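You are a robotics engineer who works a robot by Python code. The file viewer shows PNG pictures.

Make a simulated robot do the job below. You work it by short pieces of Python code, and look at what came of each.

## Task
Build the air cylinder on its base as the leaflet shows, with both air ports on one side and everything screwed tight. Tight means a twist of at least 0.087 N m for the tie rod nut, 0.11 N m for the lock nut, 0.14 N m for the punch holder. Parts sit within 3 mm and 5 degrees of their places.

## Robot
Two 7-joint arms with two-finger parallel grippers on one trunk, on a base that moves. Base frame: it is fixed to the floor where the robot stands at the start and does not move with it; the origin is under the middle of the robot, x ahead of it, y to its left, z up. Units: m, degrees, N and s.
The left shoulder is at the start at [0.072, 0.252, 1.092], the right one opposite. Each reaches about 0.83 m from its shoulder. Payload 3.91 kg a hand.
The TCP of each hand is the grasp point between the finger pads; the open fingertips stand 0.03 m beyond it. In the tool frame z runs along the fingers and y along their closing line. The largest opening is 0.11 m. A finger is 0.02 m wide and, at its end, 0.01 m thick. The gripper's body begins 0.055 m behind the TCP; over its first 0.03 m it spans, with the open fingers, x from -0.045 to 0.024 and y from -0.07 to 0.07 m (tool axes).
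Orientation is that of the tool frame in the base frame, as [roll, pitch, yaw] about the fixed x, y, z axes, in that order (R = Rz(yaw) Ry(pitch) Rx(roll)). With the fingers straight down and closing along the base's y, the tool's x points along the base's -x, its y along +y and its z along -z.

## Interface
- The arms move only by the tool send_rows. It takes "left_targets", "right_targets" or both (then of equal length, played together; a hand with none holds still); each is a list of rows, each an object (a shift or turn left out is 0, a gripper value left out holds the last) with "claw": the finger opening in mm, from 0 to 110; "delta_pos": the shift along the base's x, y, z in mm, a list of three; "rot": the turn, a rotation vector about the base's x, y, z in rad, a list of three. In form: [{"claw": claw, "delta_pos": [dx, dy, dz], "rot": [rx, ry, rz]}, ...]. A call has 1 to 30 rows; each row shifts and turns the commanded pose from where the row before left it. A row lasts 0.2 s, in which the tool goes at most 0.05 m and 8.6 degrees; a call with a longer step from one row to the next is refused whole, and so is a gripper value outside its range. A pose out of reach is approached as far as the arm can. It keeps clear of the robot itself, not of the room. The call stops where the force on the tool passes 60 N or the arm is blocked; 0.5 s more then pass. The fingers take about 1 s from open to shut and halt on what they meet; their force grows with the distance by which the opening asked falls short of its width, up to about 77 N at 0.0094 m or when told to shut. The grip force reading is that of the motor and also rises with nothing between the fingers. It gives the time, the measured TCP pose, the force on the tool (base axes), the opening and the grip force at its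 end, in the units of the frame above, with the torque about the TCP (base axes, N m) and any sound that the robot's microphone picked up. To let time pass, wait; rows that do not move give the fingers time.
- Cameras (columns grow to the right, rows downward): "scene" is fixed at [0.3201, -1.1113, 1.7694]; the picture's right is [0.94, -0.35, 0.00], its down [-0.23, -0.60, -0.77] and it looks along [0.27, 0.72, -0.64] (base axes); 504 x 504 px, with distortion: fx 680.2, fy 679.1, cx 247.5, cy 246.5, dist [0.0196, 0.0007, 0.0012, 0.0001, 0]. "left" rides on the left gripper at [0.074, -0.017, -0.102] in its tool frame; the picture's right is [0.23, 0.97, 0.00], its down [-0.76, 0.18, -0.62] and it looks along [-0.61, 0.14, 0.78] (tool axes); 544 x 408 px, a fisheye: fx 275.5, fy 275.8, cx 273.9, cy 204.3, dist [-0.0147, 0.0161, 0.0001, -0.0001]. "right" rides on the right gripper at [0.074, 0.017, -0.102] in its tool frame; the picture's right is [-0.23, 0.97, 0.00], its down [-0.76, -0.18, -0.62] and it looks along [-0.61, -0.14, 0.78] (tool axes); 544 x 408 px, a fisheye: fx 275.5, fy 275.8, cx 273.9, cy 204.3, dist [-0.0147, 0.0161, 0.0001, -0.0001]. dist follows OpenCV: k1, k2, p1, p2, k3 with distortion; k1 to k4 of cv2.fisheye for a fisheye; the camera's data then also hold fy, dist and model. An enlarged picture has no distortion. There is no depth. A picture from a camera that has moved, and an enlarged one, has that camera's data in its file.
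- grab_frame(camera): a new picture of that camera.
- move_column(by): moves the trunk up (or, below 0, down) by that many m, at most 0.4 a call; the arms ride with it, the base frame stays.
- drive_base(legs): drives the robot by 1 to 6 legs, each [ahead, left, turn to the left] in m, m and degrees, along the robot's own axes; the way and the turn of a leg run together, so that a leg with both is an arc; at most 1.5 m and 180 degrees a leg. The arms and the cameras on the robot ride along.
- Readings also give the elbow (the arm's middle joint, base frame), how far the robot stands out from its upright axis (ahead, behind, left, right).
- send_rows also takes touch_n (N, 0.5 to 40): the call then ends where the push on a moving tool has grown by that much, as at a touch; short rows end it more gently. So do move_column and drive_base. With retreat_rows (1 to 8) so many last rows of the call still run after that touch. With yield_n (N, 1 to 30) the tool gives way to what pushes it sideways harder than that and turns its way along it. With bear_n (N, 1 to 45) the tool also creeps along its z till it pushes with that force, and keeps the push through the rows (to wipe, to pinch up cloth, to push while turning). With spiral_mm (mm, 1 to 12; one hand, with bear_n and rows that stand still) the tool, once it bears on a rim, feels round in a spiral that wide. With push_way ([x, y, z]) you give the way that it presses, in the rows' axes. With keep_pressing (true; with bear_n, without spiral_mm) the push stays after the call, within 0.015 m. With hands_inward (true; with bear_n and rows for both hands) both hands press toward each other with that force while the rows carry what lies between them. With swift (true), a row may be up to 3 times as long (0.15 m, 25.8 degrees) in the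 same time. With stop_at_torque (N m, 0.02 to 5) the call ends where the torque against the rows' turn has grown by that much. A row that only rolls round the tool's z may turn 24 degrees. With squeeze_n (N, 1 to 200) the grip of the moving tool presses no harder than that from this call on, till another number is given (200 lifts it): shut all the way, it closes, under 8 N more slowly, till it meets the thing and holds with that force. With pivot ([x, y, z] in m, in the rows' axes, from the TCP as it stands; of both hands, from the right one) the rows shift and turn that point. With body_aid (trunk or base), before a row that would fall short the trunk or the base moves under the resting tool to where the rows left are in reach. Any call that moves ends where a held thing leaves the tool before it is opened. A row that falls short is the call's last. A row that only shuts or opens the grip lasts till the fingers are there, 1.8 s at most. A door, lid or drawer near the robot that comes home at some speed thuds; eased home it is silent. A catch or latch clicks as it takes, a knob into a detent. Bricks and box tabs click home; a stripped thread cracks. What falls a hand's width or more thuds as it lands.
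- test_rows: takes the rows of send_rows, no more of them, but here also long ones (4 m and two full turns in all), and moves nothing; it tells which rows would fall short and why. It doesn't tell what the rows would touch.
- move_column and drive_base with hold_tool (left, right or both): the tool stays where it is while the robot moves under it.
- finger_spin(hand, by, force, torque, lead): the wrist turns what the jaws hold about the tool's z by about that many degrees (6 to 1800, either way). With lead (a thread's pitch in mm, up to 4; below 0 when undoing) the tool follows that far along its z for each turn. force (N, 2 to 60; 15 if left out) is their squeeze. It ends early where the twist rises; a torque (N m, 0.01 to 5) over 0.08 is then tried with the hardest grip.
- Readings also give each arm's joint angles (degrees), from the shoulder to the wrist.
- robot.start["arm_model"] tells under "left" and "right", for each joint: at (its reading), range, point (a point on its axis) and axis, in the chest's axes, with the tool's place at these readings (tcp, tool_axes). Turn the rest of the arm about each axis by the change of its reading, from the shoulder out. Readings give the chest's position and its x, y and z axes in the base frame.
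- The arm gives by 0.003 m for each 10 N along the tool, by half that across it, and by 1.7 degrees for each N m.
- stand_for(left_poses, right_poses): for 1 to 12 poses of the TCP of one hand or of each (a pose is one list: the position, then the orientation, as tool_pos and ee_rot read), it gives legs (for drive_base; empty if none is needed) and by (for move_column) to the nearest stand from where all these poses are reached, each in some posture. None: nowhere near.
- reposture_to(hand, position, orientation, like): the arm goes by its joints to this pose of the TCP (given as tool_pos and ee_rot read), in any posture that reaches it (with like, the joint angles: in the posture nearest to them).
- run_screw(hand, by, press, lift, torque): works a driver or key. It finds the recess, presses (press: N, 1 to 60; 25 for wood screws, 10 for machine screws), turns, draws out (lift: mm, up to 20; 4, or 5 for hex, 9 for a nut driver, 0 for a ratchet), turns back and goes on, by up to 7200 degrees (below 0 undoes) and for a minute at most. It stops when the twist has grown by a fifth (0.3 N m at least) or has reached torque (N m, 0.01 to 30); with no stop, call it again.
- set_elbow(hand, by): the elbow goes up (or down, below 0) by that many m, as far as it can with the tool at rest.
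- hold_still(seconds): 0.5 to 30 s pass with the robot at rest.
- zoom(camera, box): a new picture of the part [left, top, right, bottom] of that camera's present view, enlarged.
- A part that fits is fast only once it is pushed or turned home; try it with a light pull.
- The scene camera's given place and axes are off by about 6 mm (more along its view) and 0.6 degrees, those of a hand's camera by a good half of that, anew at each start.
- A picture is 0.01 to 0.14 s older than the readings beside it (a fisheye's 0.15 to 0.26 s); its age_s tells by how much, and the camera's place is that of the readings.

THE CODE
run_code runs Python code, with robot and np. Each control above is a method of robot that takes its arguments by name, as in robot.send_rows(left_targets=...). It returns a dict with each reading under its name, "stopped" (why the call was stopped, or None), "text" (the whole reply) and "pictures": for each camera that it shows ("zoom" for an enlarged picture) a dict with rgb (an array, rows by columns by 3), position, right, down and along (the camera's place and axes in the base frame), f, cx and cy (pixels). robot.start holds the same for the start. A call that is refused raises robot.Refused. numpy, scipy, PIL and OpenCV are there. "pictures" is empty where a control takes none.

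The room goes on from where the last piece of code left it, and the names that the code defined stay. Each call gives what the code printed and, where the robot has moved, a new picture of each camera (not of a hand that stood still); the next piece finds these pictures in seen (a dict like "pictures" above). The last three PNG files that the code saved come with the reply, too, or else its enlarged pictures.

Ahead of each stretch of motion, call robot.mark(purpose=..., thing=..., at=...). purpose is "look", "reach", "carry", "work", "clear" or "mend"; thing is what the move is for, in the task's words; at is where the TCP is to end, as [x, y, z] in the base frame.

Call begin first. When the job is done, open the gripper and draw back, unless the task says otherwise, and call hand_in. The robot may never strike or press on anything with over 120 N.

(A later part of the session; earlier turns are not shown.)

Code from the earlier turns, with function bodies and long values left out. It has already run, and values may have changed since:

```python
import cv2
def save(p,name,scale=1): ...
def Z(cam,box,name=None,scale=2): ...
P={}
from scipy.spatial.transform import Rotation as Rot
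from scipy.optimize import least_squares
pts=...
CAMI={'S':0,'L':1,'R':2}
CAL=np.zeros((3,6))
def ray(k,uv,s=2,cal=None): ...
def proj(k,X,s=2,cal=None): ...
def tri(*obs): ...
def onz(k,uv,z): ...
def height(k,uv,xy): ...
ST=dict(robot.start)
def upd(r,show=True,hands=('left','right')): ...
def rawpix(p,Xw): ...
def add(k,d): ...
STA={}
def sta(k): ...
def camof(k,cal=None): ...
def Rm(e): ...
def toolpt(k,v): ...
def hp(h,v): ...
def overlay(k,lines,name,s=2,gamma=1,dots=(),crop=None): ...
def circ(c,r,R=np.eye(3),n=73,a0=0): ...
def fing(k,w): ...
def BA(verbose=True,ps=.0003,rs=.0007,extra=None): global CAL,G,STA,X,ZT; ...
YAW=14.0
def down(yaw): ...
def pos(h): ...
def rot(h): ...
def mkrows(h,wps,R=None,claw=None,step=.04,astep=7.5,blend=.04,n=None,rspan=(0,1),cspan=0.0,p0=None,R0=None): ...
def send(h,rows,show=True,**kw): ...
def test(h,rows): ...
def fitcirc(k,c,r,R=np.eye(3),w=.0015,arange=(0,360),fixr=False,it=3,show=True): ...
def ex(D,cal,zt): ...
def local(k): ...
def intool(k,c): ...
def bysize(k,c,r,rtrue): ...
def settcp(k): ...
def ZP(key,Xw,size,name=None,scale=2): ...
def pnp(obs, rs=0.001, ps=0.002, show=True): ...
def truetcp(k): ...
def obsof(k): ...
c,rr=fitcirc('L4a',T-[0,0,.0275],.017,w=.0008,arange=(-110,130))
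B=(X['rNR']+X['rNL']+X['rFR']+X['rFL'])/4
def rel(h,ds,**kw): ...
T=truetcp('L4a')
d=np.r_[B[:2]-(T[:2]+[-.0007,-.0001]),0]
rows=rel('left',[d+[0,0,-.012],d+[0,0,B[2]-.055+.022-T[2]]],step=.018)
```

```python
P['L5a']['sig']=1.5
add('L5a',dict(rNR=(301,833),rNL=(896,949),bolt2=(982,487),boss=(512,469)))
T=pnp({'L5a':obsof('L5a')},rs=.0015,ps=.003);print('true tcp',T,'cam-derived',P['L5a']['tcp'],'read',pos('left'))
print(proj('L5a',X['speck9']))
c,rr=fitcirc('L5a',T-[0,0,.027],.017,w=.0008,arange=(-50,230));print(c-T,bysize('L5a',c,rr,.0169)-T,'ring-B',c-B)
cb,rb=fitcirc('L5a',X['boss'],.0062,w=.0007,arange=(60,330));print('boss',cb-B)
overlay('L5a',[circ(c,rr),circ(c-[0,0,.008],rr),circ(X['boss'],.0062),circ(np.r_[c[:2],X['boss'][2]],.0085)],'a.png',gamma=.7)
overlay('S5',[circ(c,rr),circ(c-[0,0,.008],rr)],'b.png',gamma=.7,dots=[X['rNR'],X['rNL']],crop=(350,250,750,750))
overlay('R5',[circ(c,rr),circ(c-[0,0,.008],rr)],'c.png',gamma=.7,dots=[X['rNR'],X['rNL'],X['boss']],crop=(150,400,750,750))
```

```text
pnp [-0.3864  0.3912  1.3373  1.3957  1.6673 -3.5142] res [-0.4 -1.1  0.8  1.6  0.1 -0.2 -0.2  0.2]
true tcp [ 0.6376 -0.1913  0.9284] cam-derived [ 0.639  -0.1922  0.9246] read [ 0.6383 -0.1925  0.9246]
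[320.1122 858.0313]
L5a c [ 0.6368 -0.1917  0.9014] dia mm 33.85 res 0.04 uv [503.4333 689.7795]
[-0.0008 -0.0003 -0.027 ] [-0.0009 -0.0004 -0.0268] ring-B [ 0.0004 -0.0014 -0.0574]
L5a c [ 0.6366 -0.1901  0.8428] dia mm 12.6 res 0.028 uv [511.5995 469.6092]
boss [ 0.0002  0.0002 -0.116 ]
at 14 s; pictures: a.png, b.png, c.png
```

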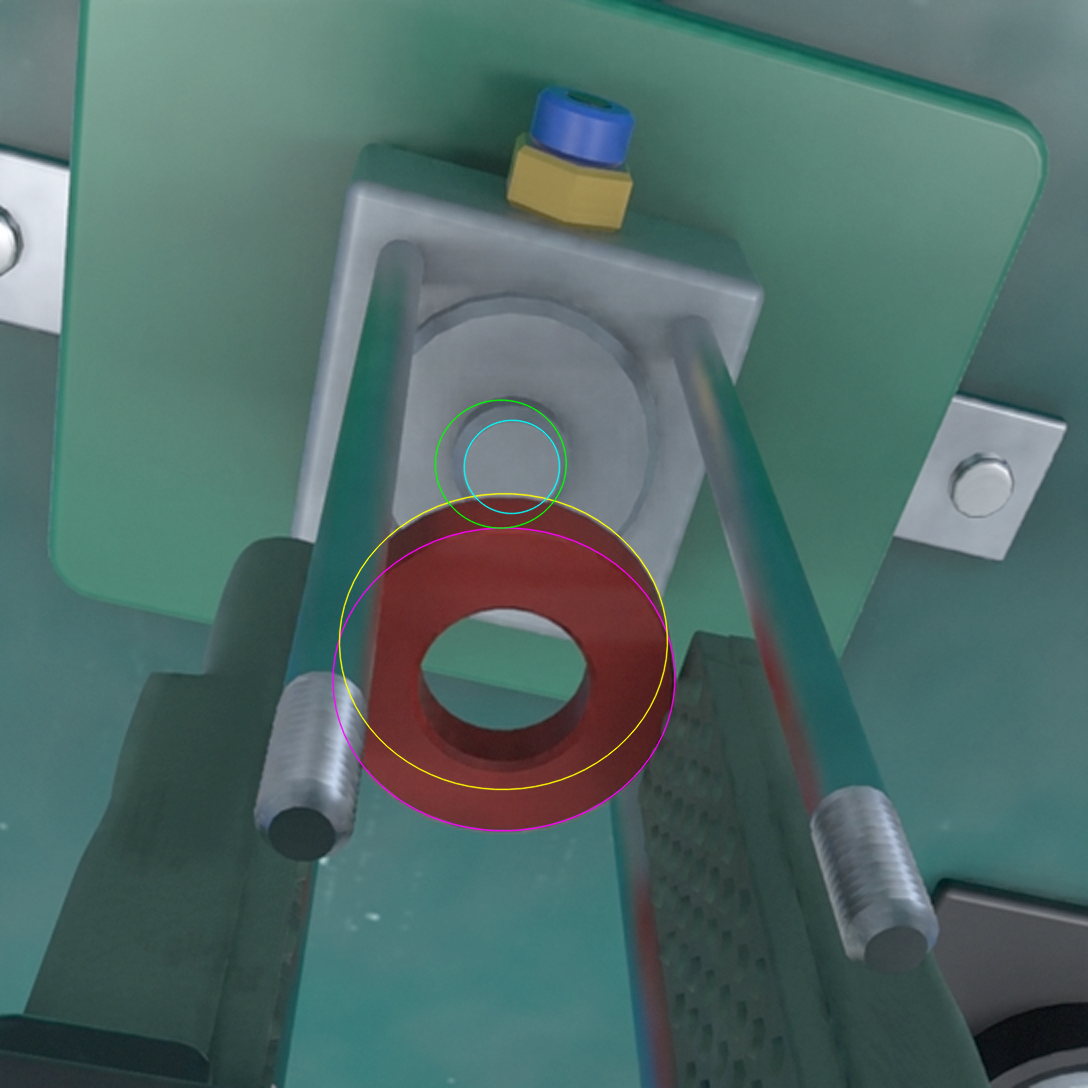

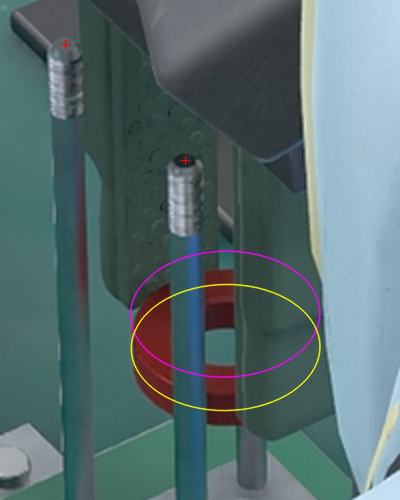

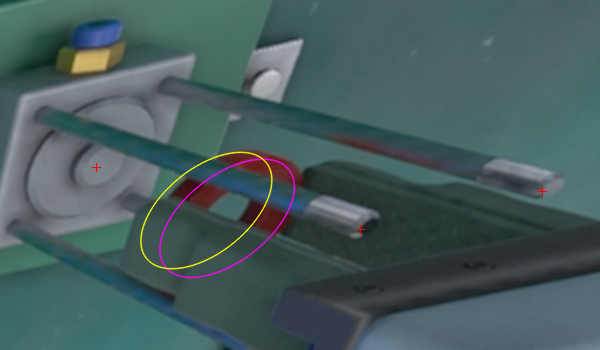

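```python
import time
time.sleep(.5)
r=robot.grab_frame(camera='left');print(r['text'],r.keys(),r['pictures']['left']['age_s'],r['pictures']['left']['position'],P['L5a']['position'])
ZP('L6a',[B[0],B[1],.87],.11,'a.png')
print(np.abs(P['L6a']['rgb'].astype(float)-P['L5a']['rgb']).mean(),P['L6a']['cx'],P['L5a']['cx'],P['L6a']['cy'],P['L5a']['cy'])
```

```text
taken dict_keys(['stopped', 'text', 'taken', 'pictures']) 0.22 [ 0.5711 -0.2294  1.0265] [ 0.5711 -0.2294  1.0265]
7.398435247260669 246.3 246.3 468.2 468.2
at 14 s; pictures: a.png
```

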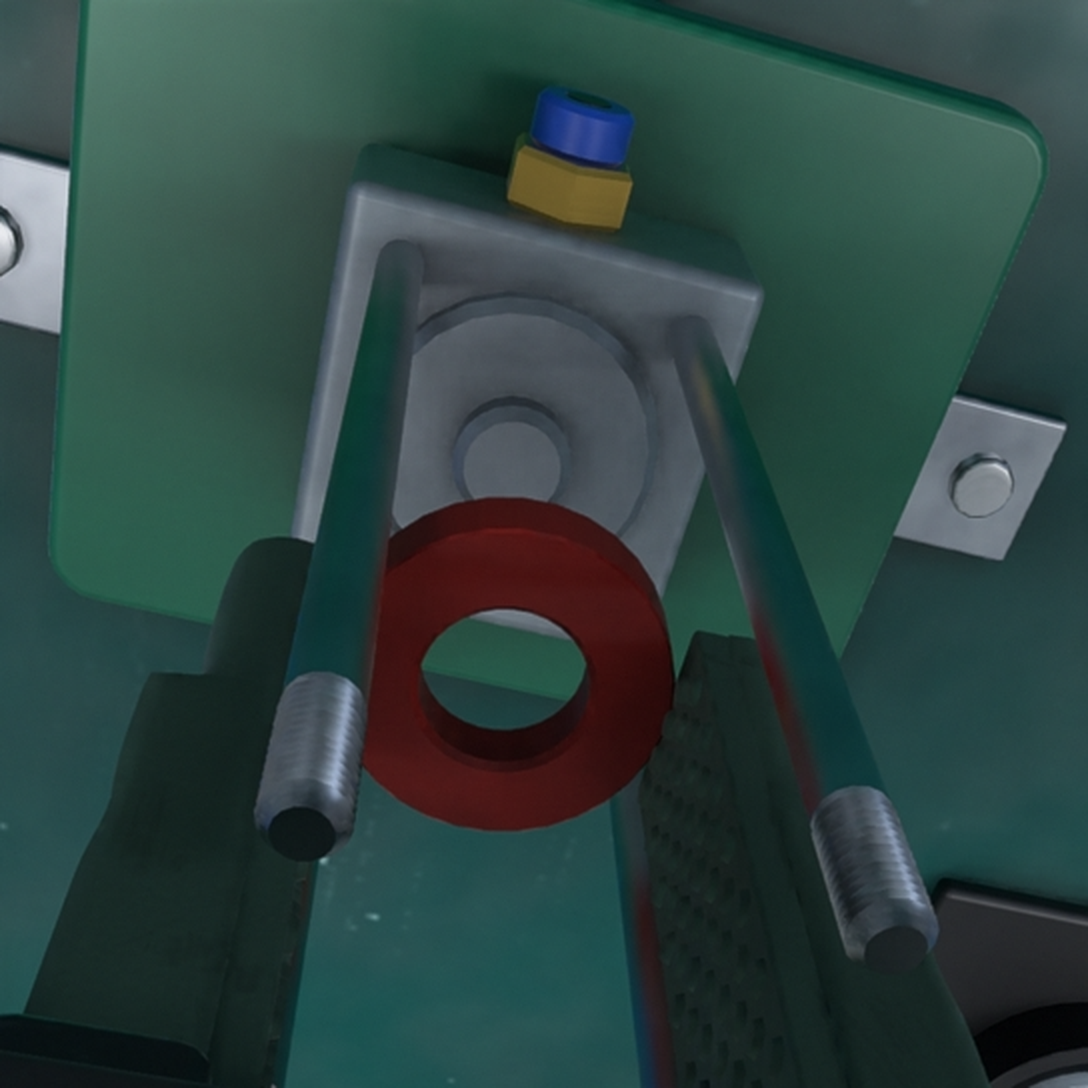

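```python
STILL=[{'delta_pos':[0,0,0]}]
rows=rel('left',[[-.0006,.0012,-.018]],step=.006)+STILL*2
r=send('left',rows,touch_n=4)
ZP('L7a',[B[0],B[1],.87],.12,'a.png');ZP('S7',B+[0,0,-.07],.16,'b.png')
print({n:proj('L7a',X[n]) for n in ['rNR','rNL','bolt2','bolt1','boss','speck9']})
```

```text
t 15.8 stopped: None
  left [0.6363, -0.1906, 0.9082] [179.9, 0.1, -165.7] F [0.8, 0.7, 0.0] T [0.0, -0.01, 0.02] open 0.0328 grip 13.7 q [127.8, 8.4, -96.6, 100.2, -83.8, 83.3, -88.4]
  extra {'left_mean force': [-0.02, 0.75, -0.2], 'right_mean force': [0.1, -0.22, 0.33], "left joints allow a turn about the tool's z of": [80.0, -280.0]}
{'rNR': array([314.9638, 930.3293]), 'rNL': array([ 905.8632, 1029.9053]), 'bolt2': array([949.7984, 478.3455]), 'bolt1': array([ 58.8054, 261.2723]), 'boss': array([530.5054, 470.6698]), 'speck9': array([363.9073, 790.2894])}
at 16 s; pictures: scene, left, a.png, b.png
```

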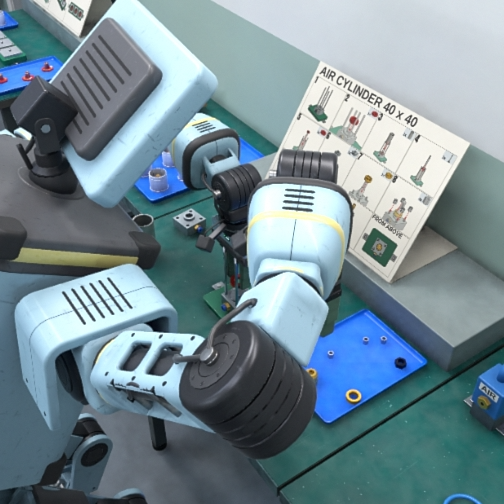

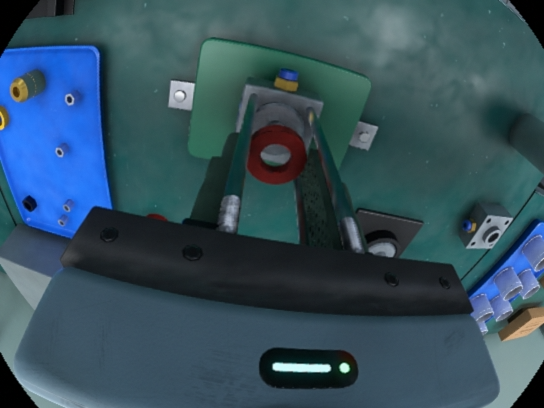

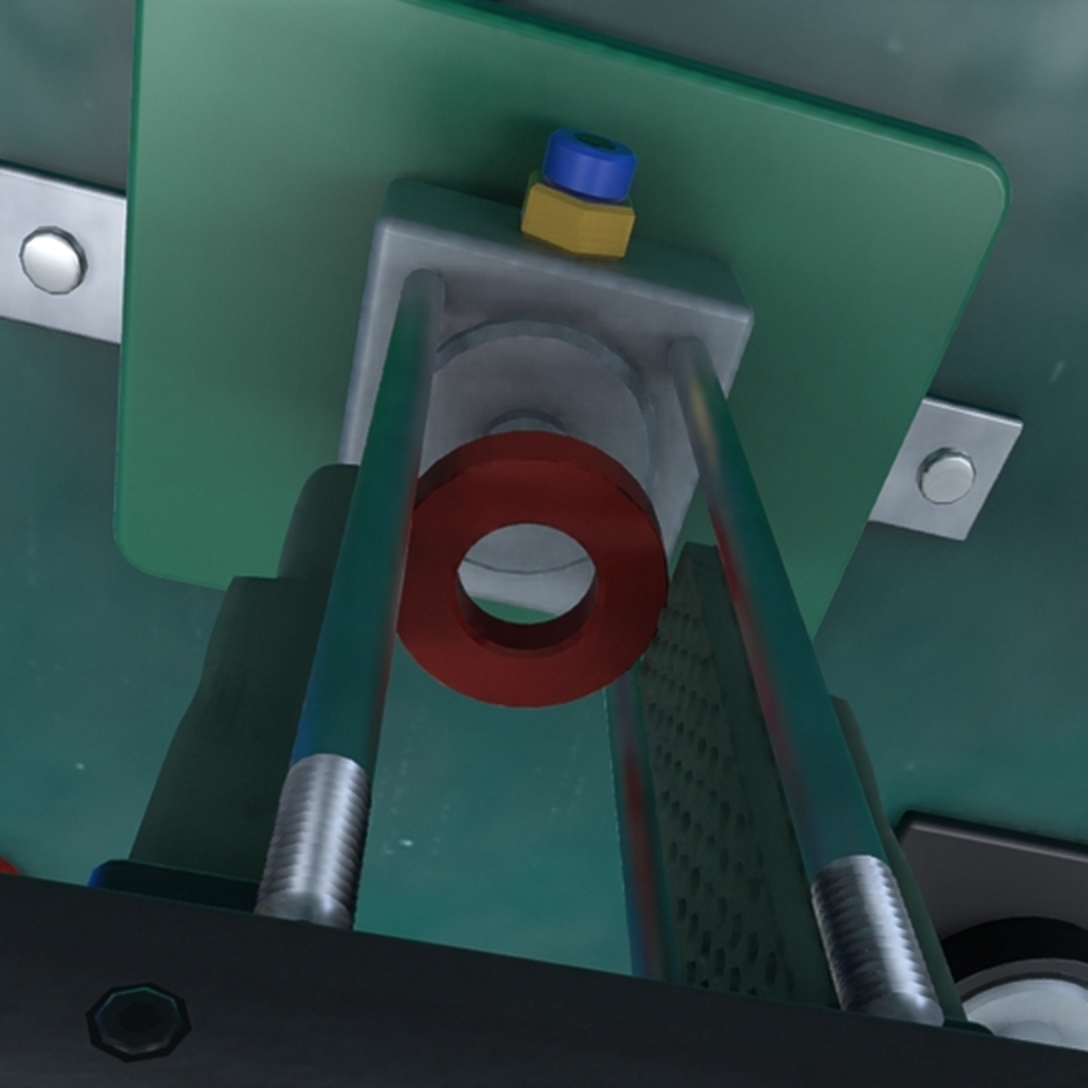

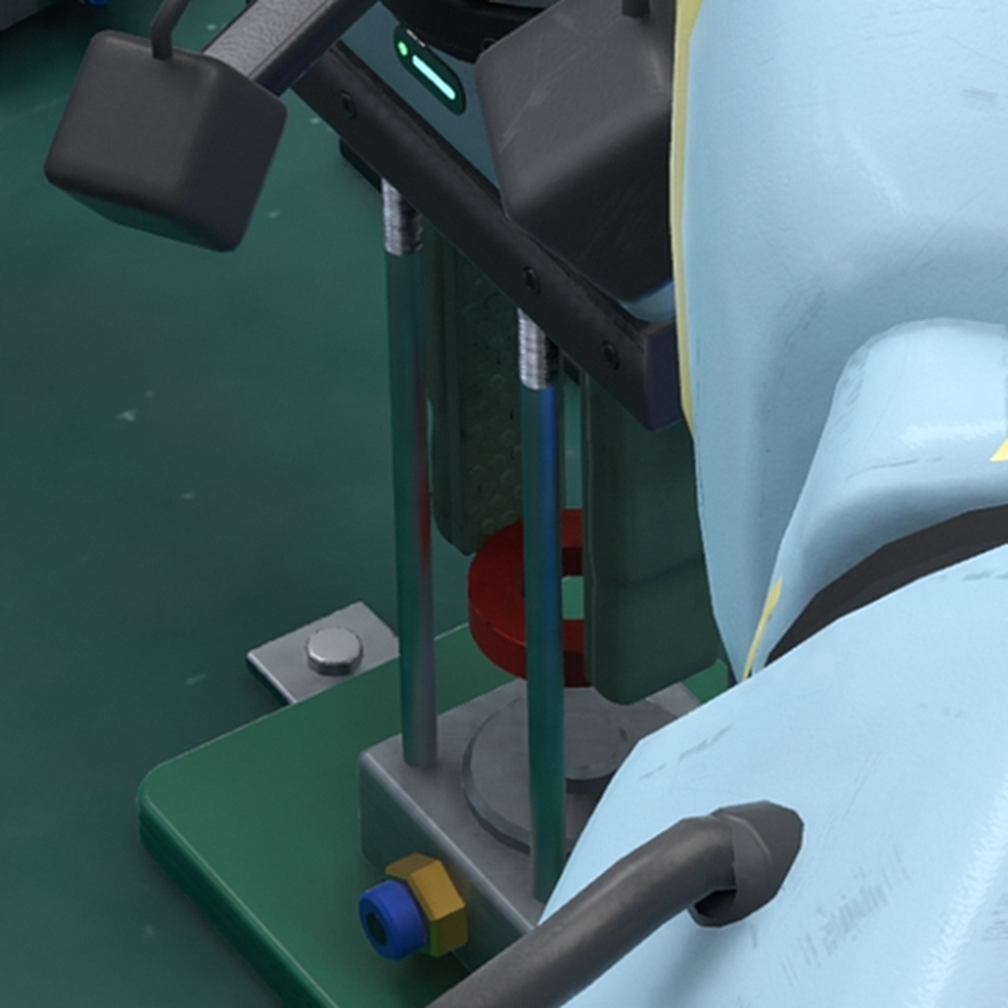

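```python
P['L7a']['sig']=1.5
X['speck12']=onz('L5a',(373,917),ZT);print(X['speck12'],onz('L4a',(549,944),ZT))
add('L4a',dict(speck12=(549,944)));add('L5a',dict(speck12=(373,917)))
X['cNR']=tri(('L5a',(355,190)),('L1a',(487,357)),('S_base',(464,698)))[0];X['cNL']=tri(('L5a',(758,293)),('L1a',(794,434)),('S_base',(318,546)))[0];print(X['cNR'],X['cNL'])
add('L7a',dict(bolt1=(52,261),bolt2=(947,477),speck12=(406,843)))
o=obsof('L7a');o.update(cNR=(381,224),cNL=(748,317))
T=pnp({'L7a':o},rs=.001,ps=.0015);print('true tcp',T,'cam-derived',P['L7a']['tcp'],'read',pos('left'))
c,rr=fitcirc('L7a',T-[.0008,0,.027],.017,w=.0008,arange=(-50,230));print(c-T,'ring-B',c-B)
overlay('L7a',[circ(c,rr),circ(X['boss'],.0075),circ(X['rNR']-[0,0,.014],.003),circ(X['rNL']-[0,0,.014],.003)],'a.png',gamma=.7,crop=(200,300,1000,1050))
overlay('S7',[circ(c,rr),circ(c-[0,0,.008],rr)],'b.png',gamma=.7,crop=(350,400,750,900))
```

```text
[ 0.7446 -0.1628  0.799 ] [ 0.7867 -0.1001  0.799 ]
[ 0.6178 -0.2217  0.8337] [ 0.6047 -0.1709  0.8326]
pnp [ 0.0972 -0.1448  0.0526  1.0062 -0.2868  0.5577] res [-0.4  0.5 -1.1  1.5  0.  -1.1  0.   0.4  1.6 -1.6]
true tcp [ 0.6355 -0.1906  0.907 ] cam-derived [ 0.6358 -0.1915  0.9076] read [ 0.6363 -0.1906  0.9082]
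L7a c [ 0.6349 -0.1908  0.88  ] dia mm 33.81 res 0.05 uv [526.6713 590.8096]
[-0.0006 -0.0003 -0.027 ] ring-B [-0.0015 -0.0006 -0.0788]
at 16 s; pictures: a.png, b.png
```

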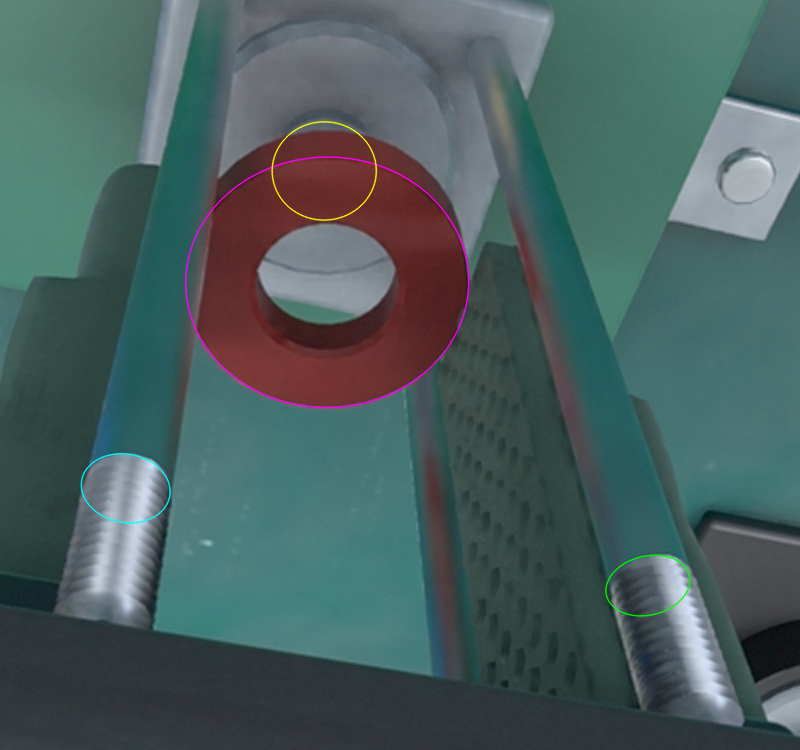

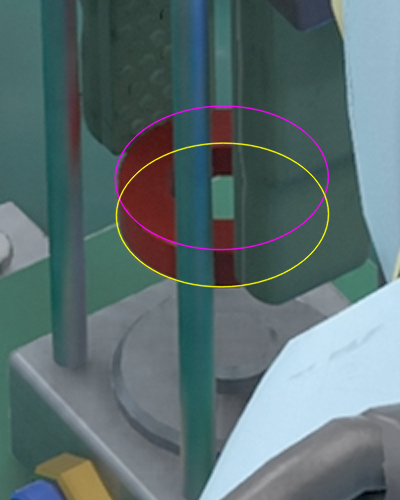

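```python
pts['speck12']=[o_ for o_ in pts['speck12'] if o_[0]!='L4a']
r=send('left',[{'delta_pos':[1.2,.5,-1.0]}]+STILL*2)
ZP('S8',B+[0,0,-.07],.16);ZP('L8a',[B[0],B[1],.87],.12)
def track(k0,k1,uv,h=40,s=2):
    # find the patch round uv of picture k0 in picture k1 (about the same view)
    a=cv2.resize(P[k0]['rgb'],None,fx=s,fy=s,interpolation=cv2.INTER_CUBIC);b=cv2.resize(P[k1]['rgb'],None,fx=s,fy=s,interpolation=cv2.INTER_CUBIC)
    u,v=int(uv[0]),int(uv[1]);t=a[v-h:v+h+1,u-h:u+h+1];m=70
    u0,v0=max(u-h-m,0),max(v-h-m,0);R_=cv2.matchTemplate(b[v0:v+h+m,u0:u+h+m],t,cv2.TM_CCOEFF_NORMED);_,mx,_,l=cv2.minMaxLoc(R_)
    return (u0+l[0]+h,v0+l[1]+h)
o8={n:track('L7a','L8a',uv) for n,uv in o.items()};P['L8a']['sig']=1.5
T=pnp({'L8a':o8},rs=.001,ps=.0015);e=T+[-.0005,-.0003,0]-B;print('ring-B',e)
if np.linalg.norm(e[:2])<.0007:
    robot.mark(purpose='clear',thing='first red bumper ring',at=pos('left').tolist())
    r=send('left',[{'claw':62.0}]+STILL*2);print(r['text'])
    ZP('L9a',[B[0],B[1],.85],.09,'a.png');ZP('S9',B+[0,0,-.1],.14,'b.png');ZP('R9',B+[0,0,-.11],.1,'c.png')
```

```text
t 16.5 stopped: None
  left [0.6377, -0.1917, 0.9078] [179.9, 0.1, -165.7] F [0.3, -0.2, 0.8] T [0.03, -0.02, 0.02] open 0.0328 grip 12.9 q [127.7, 8.4, -96.6, 100.0, -83.9, 83.3, -88.7]
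  extra {'left_mean force': [-0.07, -0.14, 0.28], 'right_mean force': [-0.03, 0.55, 0.76], "left joints allow a turn about the tool's z of": [80.0, -280.0]}
pnp [ 0.1264  0.1285 -0.3088  0.5943 -0.8514 -0.7176] res [-0.4  0.9 -0.7  0.8  0.5 -0.8 -0.5  0.3  1.7 -2.1]
ring-B [ 0.0001  0.0001 -0.0524]
t 17.7 stopped: None
  left [0.6377, -0.1917, 0.9078] [179.9, 0.1, -165.7] F [0.5, -0.7, -0.7] T [0.02, 0.02, 0.0] open 0.0618 grip 0.0 q [127.7, 8.5, -96.6, 100.0, -83.9, 83.3, -88.7]
  extra {'left_mean force': [0.04, -0.09, 0.09], 'right_mean force': [-0.1, 0.03, -0.29], "left joints allow a turn about the tool's z of": [80.0, -280.0]}
time: 17.7
left_tool_pos: [0.6377, -0.1917, 0.9078]
left_ee_rot: [179.9, 0.1, -165.7]
left_contact_force: [0.5, -0.7, -0.7]
left_mean force: [0.04, -0.09, 0.09]
left_ft_torque: [0.02, 0.02, 0.0]
left_opening: 0.0618
left_grip_force: 0.0
left_joint angles: [127.7, 8.5, -96.6, 100.0, -83.9, 83.3, -88.7]
left_elbow: [0.5392, 0.1019, 1.1286]
right_tool_pos: [0.6247, -0.4861, 1.1127]
right_ee_rot: [-179.9, -0.1, -166.1]
right_contact_force: [-0.2, 0.1, -0.1]
right_mean force: [-0.1, 0.03, -0.29]
right_ft_torque: [-0.02, -0.02, -0.01]
right_opening: 0.11
right_grip_force: 0.0
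right_joint angles: [23.6, 121.9, 34.9, 124.2, -49.5, 91.3, -133.3]
right_elbow: [0.4531, -0.7446, 1.2759]
left joints allow a turn about the tool's z of: [80.0, -280.0]
trunk travel left (down, up): [-0.356, 0.158]
robot x, y, heading: [0.214, -0.2587, 13.9]
stands out: [0.486, 0.305, 0.326, 0.606]
chest position: [0.2662, -0.2472, 1.1004]
chest axes: [[0.8371, 0.2065, -0.5066], [-0.2395, 0.9709, 0.0], [0.4919, 0.1213, 0.8622]]
at 18 s; pictures: scene, left, a.png, b.png, c.png
```

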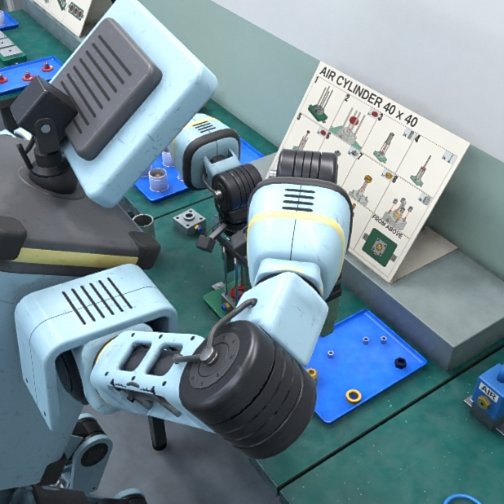

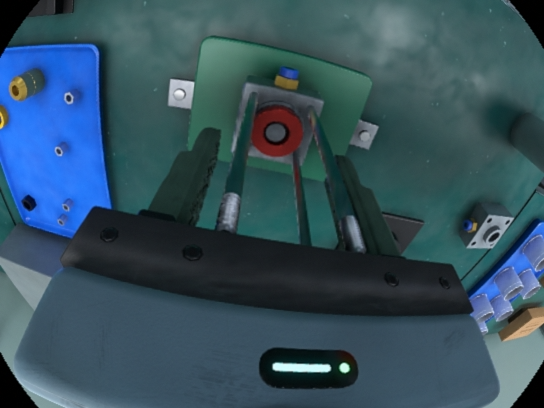

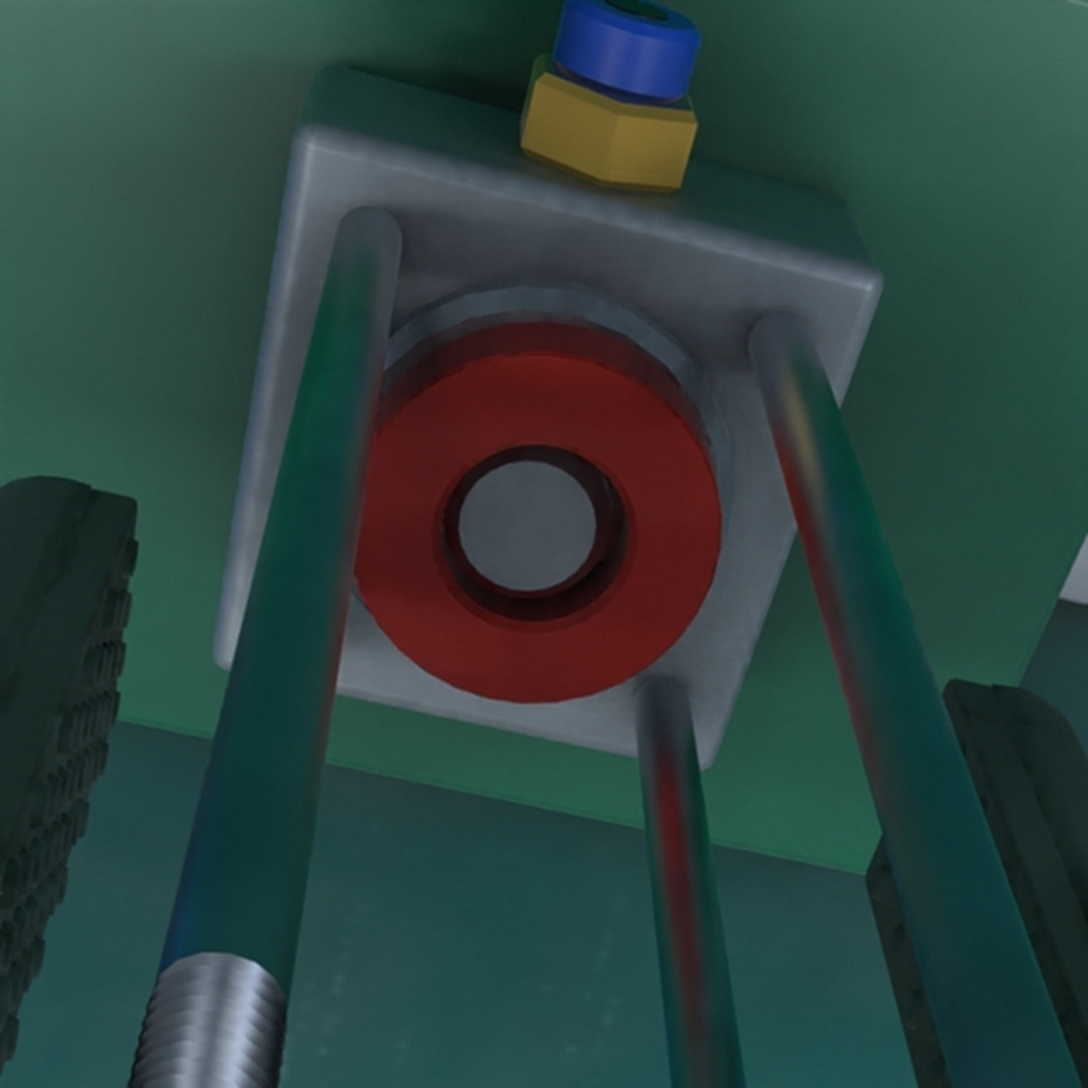

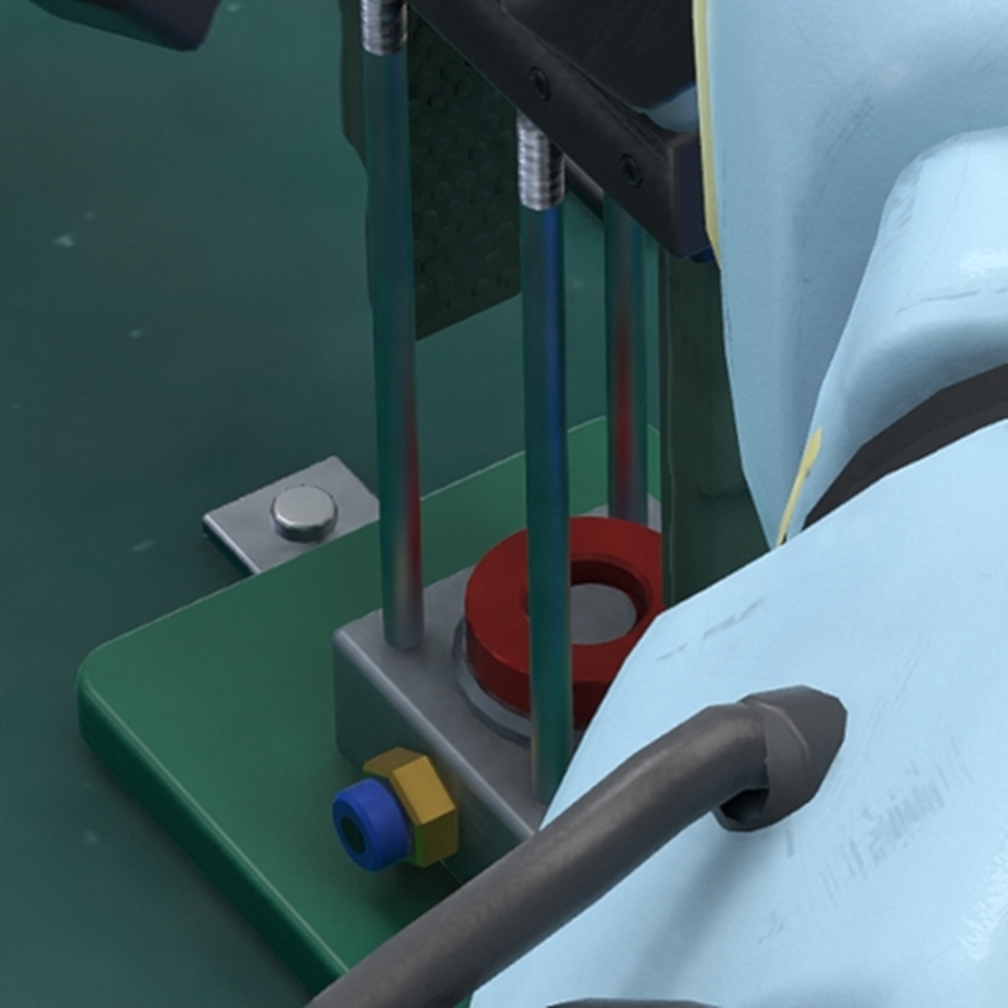

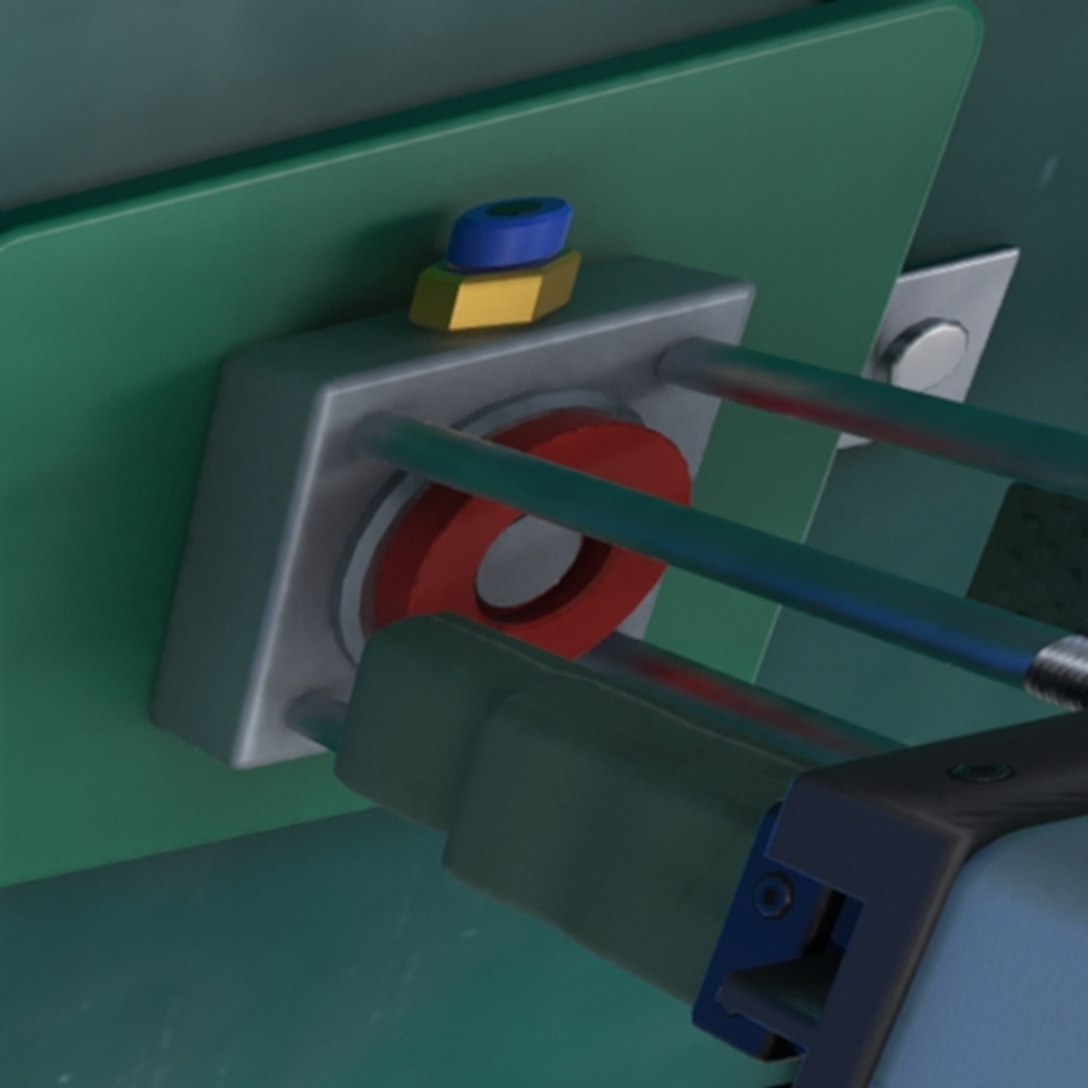

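```python
c0=np.array([.5035,.048,.889]);ob=[]
for k,uv in [('L0a',(697,274)),('L1b',(821,218)),('L4c',(888,307)),('S_left',(112,505)),('R0c',(587,526))]:
    c,rr=fitcirc(k,onz(k,uv,.889),.0222,w=.0009);ob.append((k,tuple(proj(k,c))))
X['tube']=tri(*ob)[0];print(tri(*ob));TUBE=X['tube'].copy()
tgt=np.r_[TUBE[:2],.935]
rows=mkrows('left',[pos('left')+[0,0,.135],np.r_[TUBE[:2],1.03],tgt],down(YAW),claw=72,cspan=.4,blend=.04,step=.04,rspan=(.3,1))+STILL
if 'every row' in test('left',rows):
    robot.mark(purpose='reach',thing='cylinder tube',at=[*TUBE[:2].tolist(),.886])
    r=send('left',rows);print(tgt)
    ZP('L10a',TUBE,.1)
    c,rr=fitcirc('L10a',TUBE,.0222,w=.002);c,rr=fitcirc('L10a',c,.0222,w=.0008)
    overlay('L10a',[circ(c,rr),circ(c-[0,0,.09],rr)],'a.png',gamma=.8);print(P['L10a']['tcp'],c-P['L10a']['tcp'])
```

```text
L0a c [0.5036 0.0473 0.889 ] dia mm 44.79 res 0.046 uv [696.9347 278.3608]
L1b c [0.5035 0.0475 0.889 ] dia mm 44.63 res 0.091 uv [819.7841 221.2293]
L4c c [0.5036 0.0475 0.889 ] dia mm 44.74 res 0.08 uv [883.5855 312.882 ]
S_left c [0.5033 0.0473 0.889 ] dia mm 45.12 res 0.174 uv [110.8876 505.0691]
R0c c [0.5017 0.0471 0.889 ] dia mm 42.25 res 0.167 uv [587.0638 524.9438]
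(array([0.5033, 0.0478, 0.8885]), [0.7, 0.2, 0.3, 0.2, 1.0])
test: every row is in reach
t 20.9 stopped: None
  left [0.5036, 0.0493, 0.9343] [179.9, -0.3, -166.3] F [0.3, -0.3, 0.2] T [0.03, -0.03, -0.04] open 0.0716 grip 0.1 q [127.1, 59.9, -90.4, 137.7, -83.5, 91.2, -102.2]
  extra {"left joints allow a turn about the tool's z of": [70.0, -270.0]}
[0.5033 0.0478 0.935 ]
L10a c [0.5031 0.0469 0.8885] dia mm 41.85 res 0.159 uv [530.0207 543.3749]
L10a c [0.502  0.0462 0.8885] dia mm 44.2 res 0.047 uv [529.3468 531.4133]
[0.503  0.0501 0.9336] [-0.0011 -0.0039 -0.0451]
at 21 s; pictures: scene, left, a.png
```

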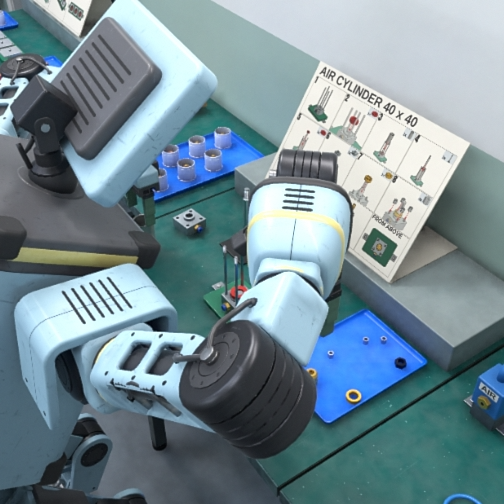

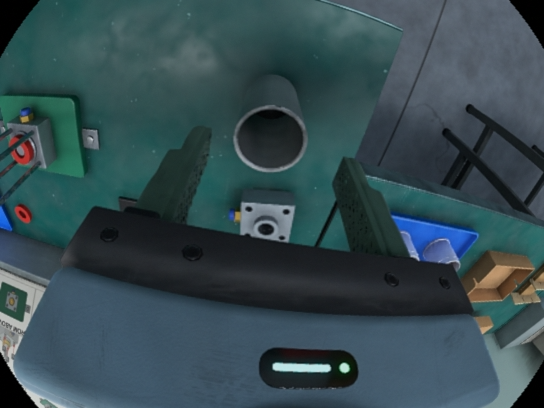

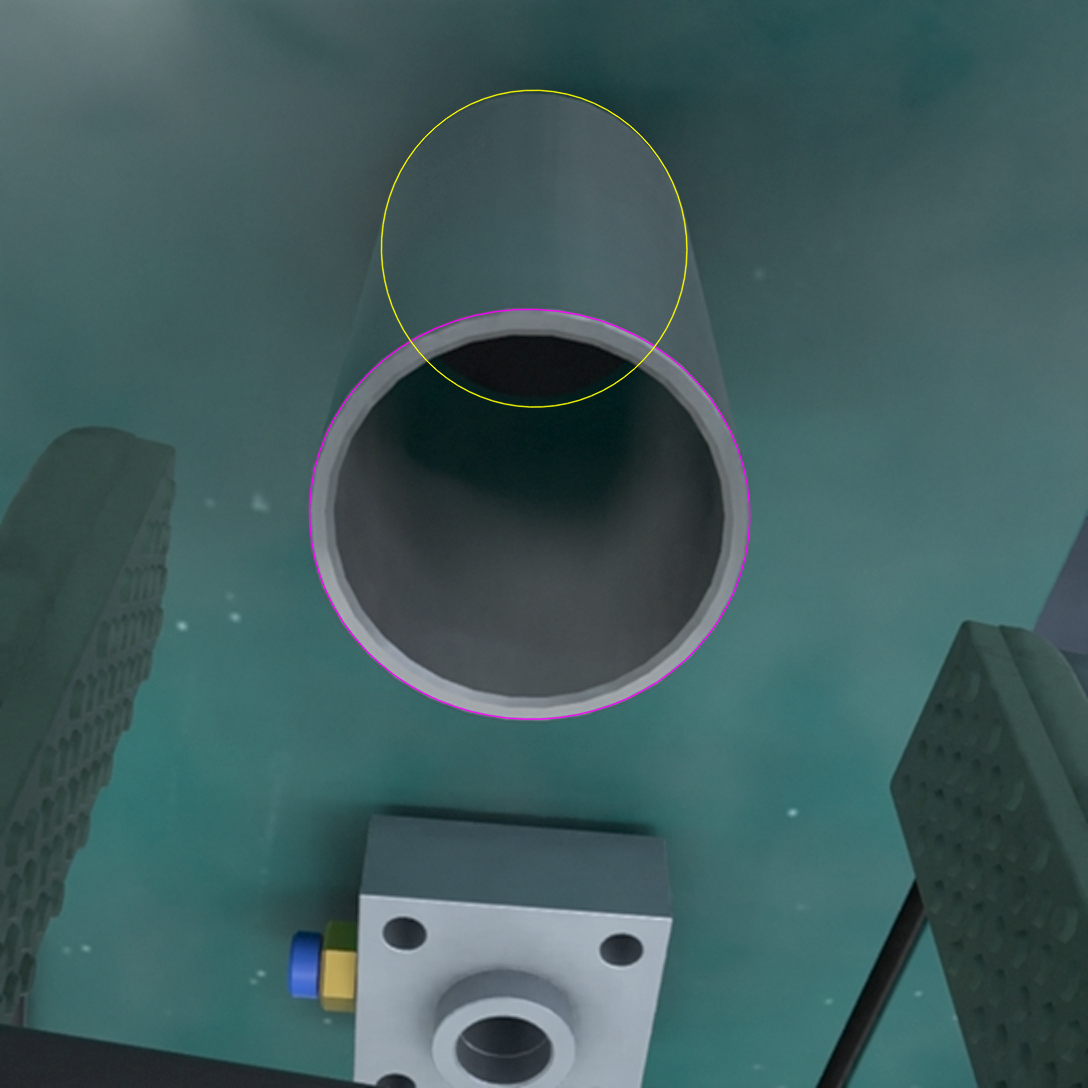

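```python
def rpos(h): return np.array(ST[h+'_tool_pos'],float)
def rrot(h): return Rot.from_euler('xyz',ST[h+'_ee_rot'],degrees=True)
EST={h:rpos(h) for h in('left','right')};ER={h:rrot(h) for h in('left','right')}
def pos(h): return EST[h].copy()
def rot(h): return ER[h]
def account(h,rows,r,free=True):
    if r['stopped'] or not free:
        EST[h]=rpos(h);ER[h]=rrot(h);return
    p=EST[h]+np.sum([x.get('delta_pos',[0,0,0]) for x in rows],0)/1000;R=ER[h]
    for x in rows: R=Rot.from_rotvec(x.get('rot',[0,0,0]))*R
    if np.linalg.norm(p-rpos(h))>.005 or (R*rrot(h).inv()).magnitude()>.02: print('  !! off estimate',p,rpos(h));p=rpos(h);R=rrot(h)
    EST[h]=p+.15*(rpos(h)-p);ER[h]=Rot.from_rotvec(.3*(rrot(h)*R.inv()).as_rotvec())*R
def send(h,rows,show=True,**kw):
    for i in range(0,len(rows),30):
        r=upd(robot.send_rows(**{h+'_targets':rows[i:i+30]},**kw),show,(h,))
        account(h,rows[i:i+30],r,not any(k in kw for k in('bear_n','yield_n','pivot')))
        if r['stopped']:
            if not show: print('STOP',r['stopped'])
            break
    return r
c2=bysize('L10a',c,rr,.0223);EST['left']=TUBE-(c2-P['L10a']['tcp']);print(EST['left'])
ER['left']=Rot.from_euler('xyz',[179.95,-.2,-166.25],degrees=True)
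rows=mkrows('left',[np.r_[TUBE[:2],.92],np.r_[TUBE[:2],.886]],down(YAW),step=.02)+[{'claw':0.}]+STILL
r=send('left',rows,squeeze_n=25)
ZP('L11a',TUBE-[0,0,.02],.12)
c,rr=fitcirc('L11a',TUBE,.0223,w=.001)
overlay('L11a',[circ(c,rr),circ(c-[0,0,.09],rr)],'a.png',gamma=.8);print(intool('L11a',c),intool('L11a',bysize('L11a',c,rr,.0223)))
```

```text
[0.5038 0.0514 0.9349]
t 24.4 stopped: None
  left [0.5017, 0.0452, 0.8854] [-179.7, 0.3, -165.6] F [-0.2, -0.4, 0.1] T [0.04, 0.01, 0.03] open 0.0451 grip 19.8 q [122.5, 59.6, -95.3, 138.8, -92.2, 86.6, -100.3]
  extra {'left_mean force': [-0.18, -0.15, -0.5], 'right_mean force': [-0.01, -0.31, -0.15], "left joints allow a turn about the tool's z of": [70.0, -270.0]}
L11a c [0.5043 0.0478 0.8885] dia mm 43.13 res 0.142 uv [528.017  644.6829]
[-0.0024  0.0013 -0.0021] [-0.0049  0.002   0.0013]
at 24 s; pictures: scene, left, a.png
```

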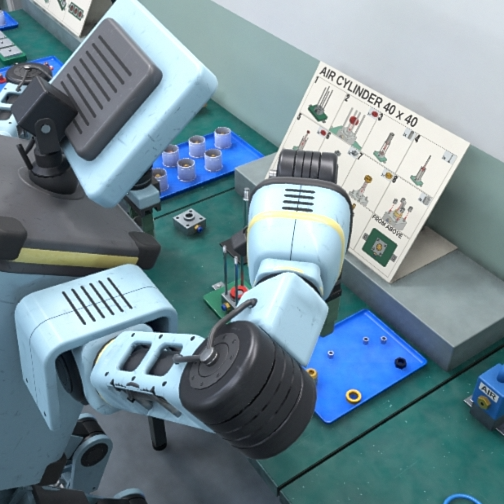

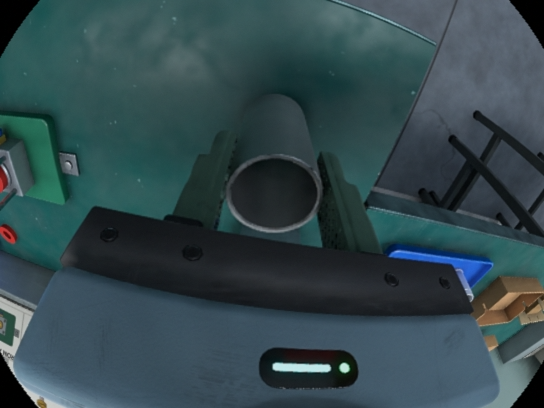

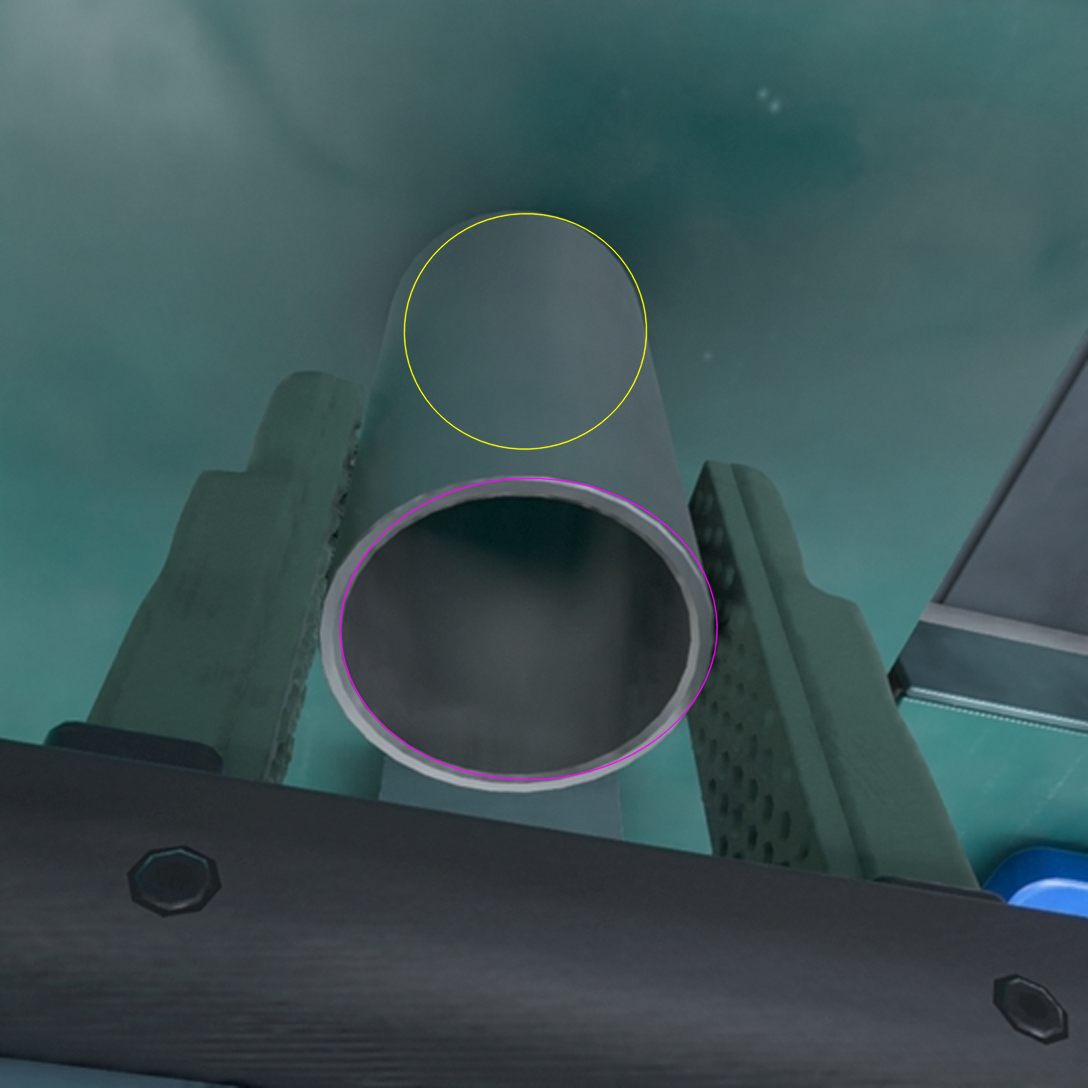

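```python
c,rr=fitcirc('L11a',onz('L11a',(518,650),TUBE[2]),.0226,w=.0006)
tube_t=intool('L11a',bysize('L11a',c,rr,.0224));print(tube_t)
tube_ax=np.array([0,0,-1.])@Rm(P['L11a']['rot']);print(tube_ax)
ER['left']=Rot.from_euler('xyz',[180.15,.1,-165.85],degrees=True)
off=down(YAW).apply(tube_t+.09*tube_ax);print('bottom offset',off)
tgt=np.r_[B[:2],B[2]+.014]-off
rows=mkrows('left',[pos('left')+[0,0,.17],tgt+[-.02,.04,.025],tgt+[0,0,.012],tgt],down(YAW),blend=.06,step=.04)+STILL*2
if 'every row' in test('left',rows):
    robot.mark(purpose='carry',thing='cylinder tube',at=[*tgt[:2].tolist(),.921])
    r=send('left',rows);print(tgt)
    ZP('L12a',B+[0,0,-.02],.16,'a.png');ZP('S12',B+[0,0,.0],.16);ZP('R12',B+[0,0,0],.16)
    cb=P['L12a']['tcp']+Rm(P['L12a']['rot'])@(tube_t+.09*tube_ax);print('bottom-B',cb-B)
    for k,n in(('L12a','a.png'),('S12','b.png'),('R12','c.png')): overlay(k,[circ(cb,.0224)],n,dots=[X[a] for a in['rNR','rNL','rFR','rFL','bolt1','bolt2']],gamma=.8)
```

```text
L11a c [0.5057 0.047  0.8885] dia mm 45.57 res 0.081 uv [516.1008 651.142 ]
[-0.0024 -0.0001 -0.0038]
[0.0052 0.0052 1.    ]
bottom offset [ 0.0018  0.0008 -0.0862]
test: every row is in reach
t 27.6 stopped: None
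  left [0.6327, -0.1937, 1.0594] [180.0, 0.0, -165.6] F [-0.1, -0.5, -0.3] T [-0.01, 0.0, -0.01] open 0.0451 grip 20.3 q [141.2, 7.8, -86.4, 93.7, -68.9, 94.8, -92.1]
  extra {'left_mean force': [0.35, -0.43, -1.17], 'right_mean force': [-0.22, -0.05, 0.5], "left joints allow a turn about the tool's z of": [80.0, -280.0]}
[ 0.6346 -0.1911  1.059 ]
bottom-B [-0.0011 -0.0018  0.0142]
at 28 s; pictures: scene, left, a.png, b.png, c.png
```

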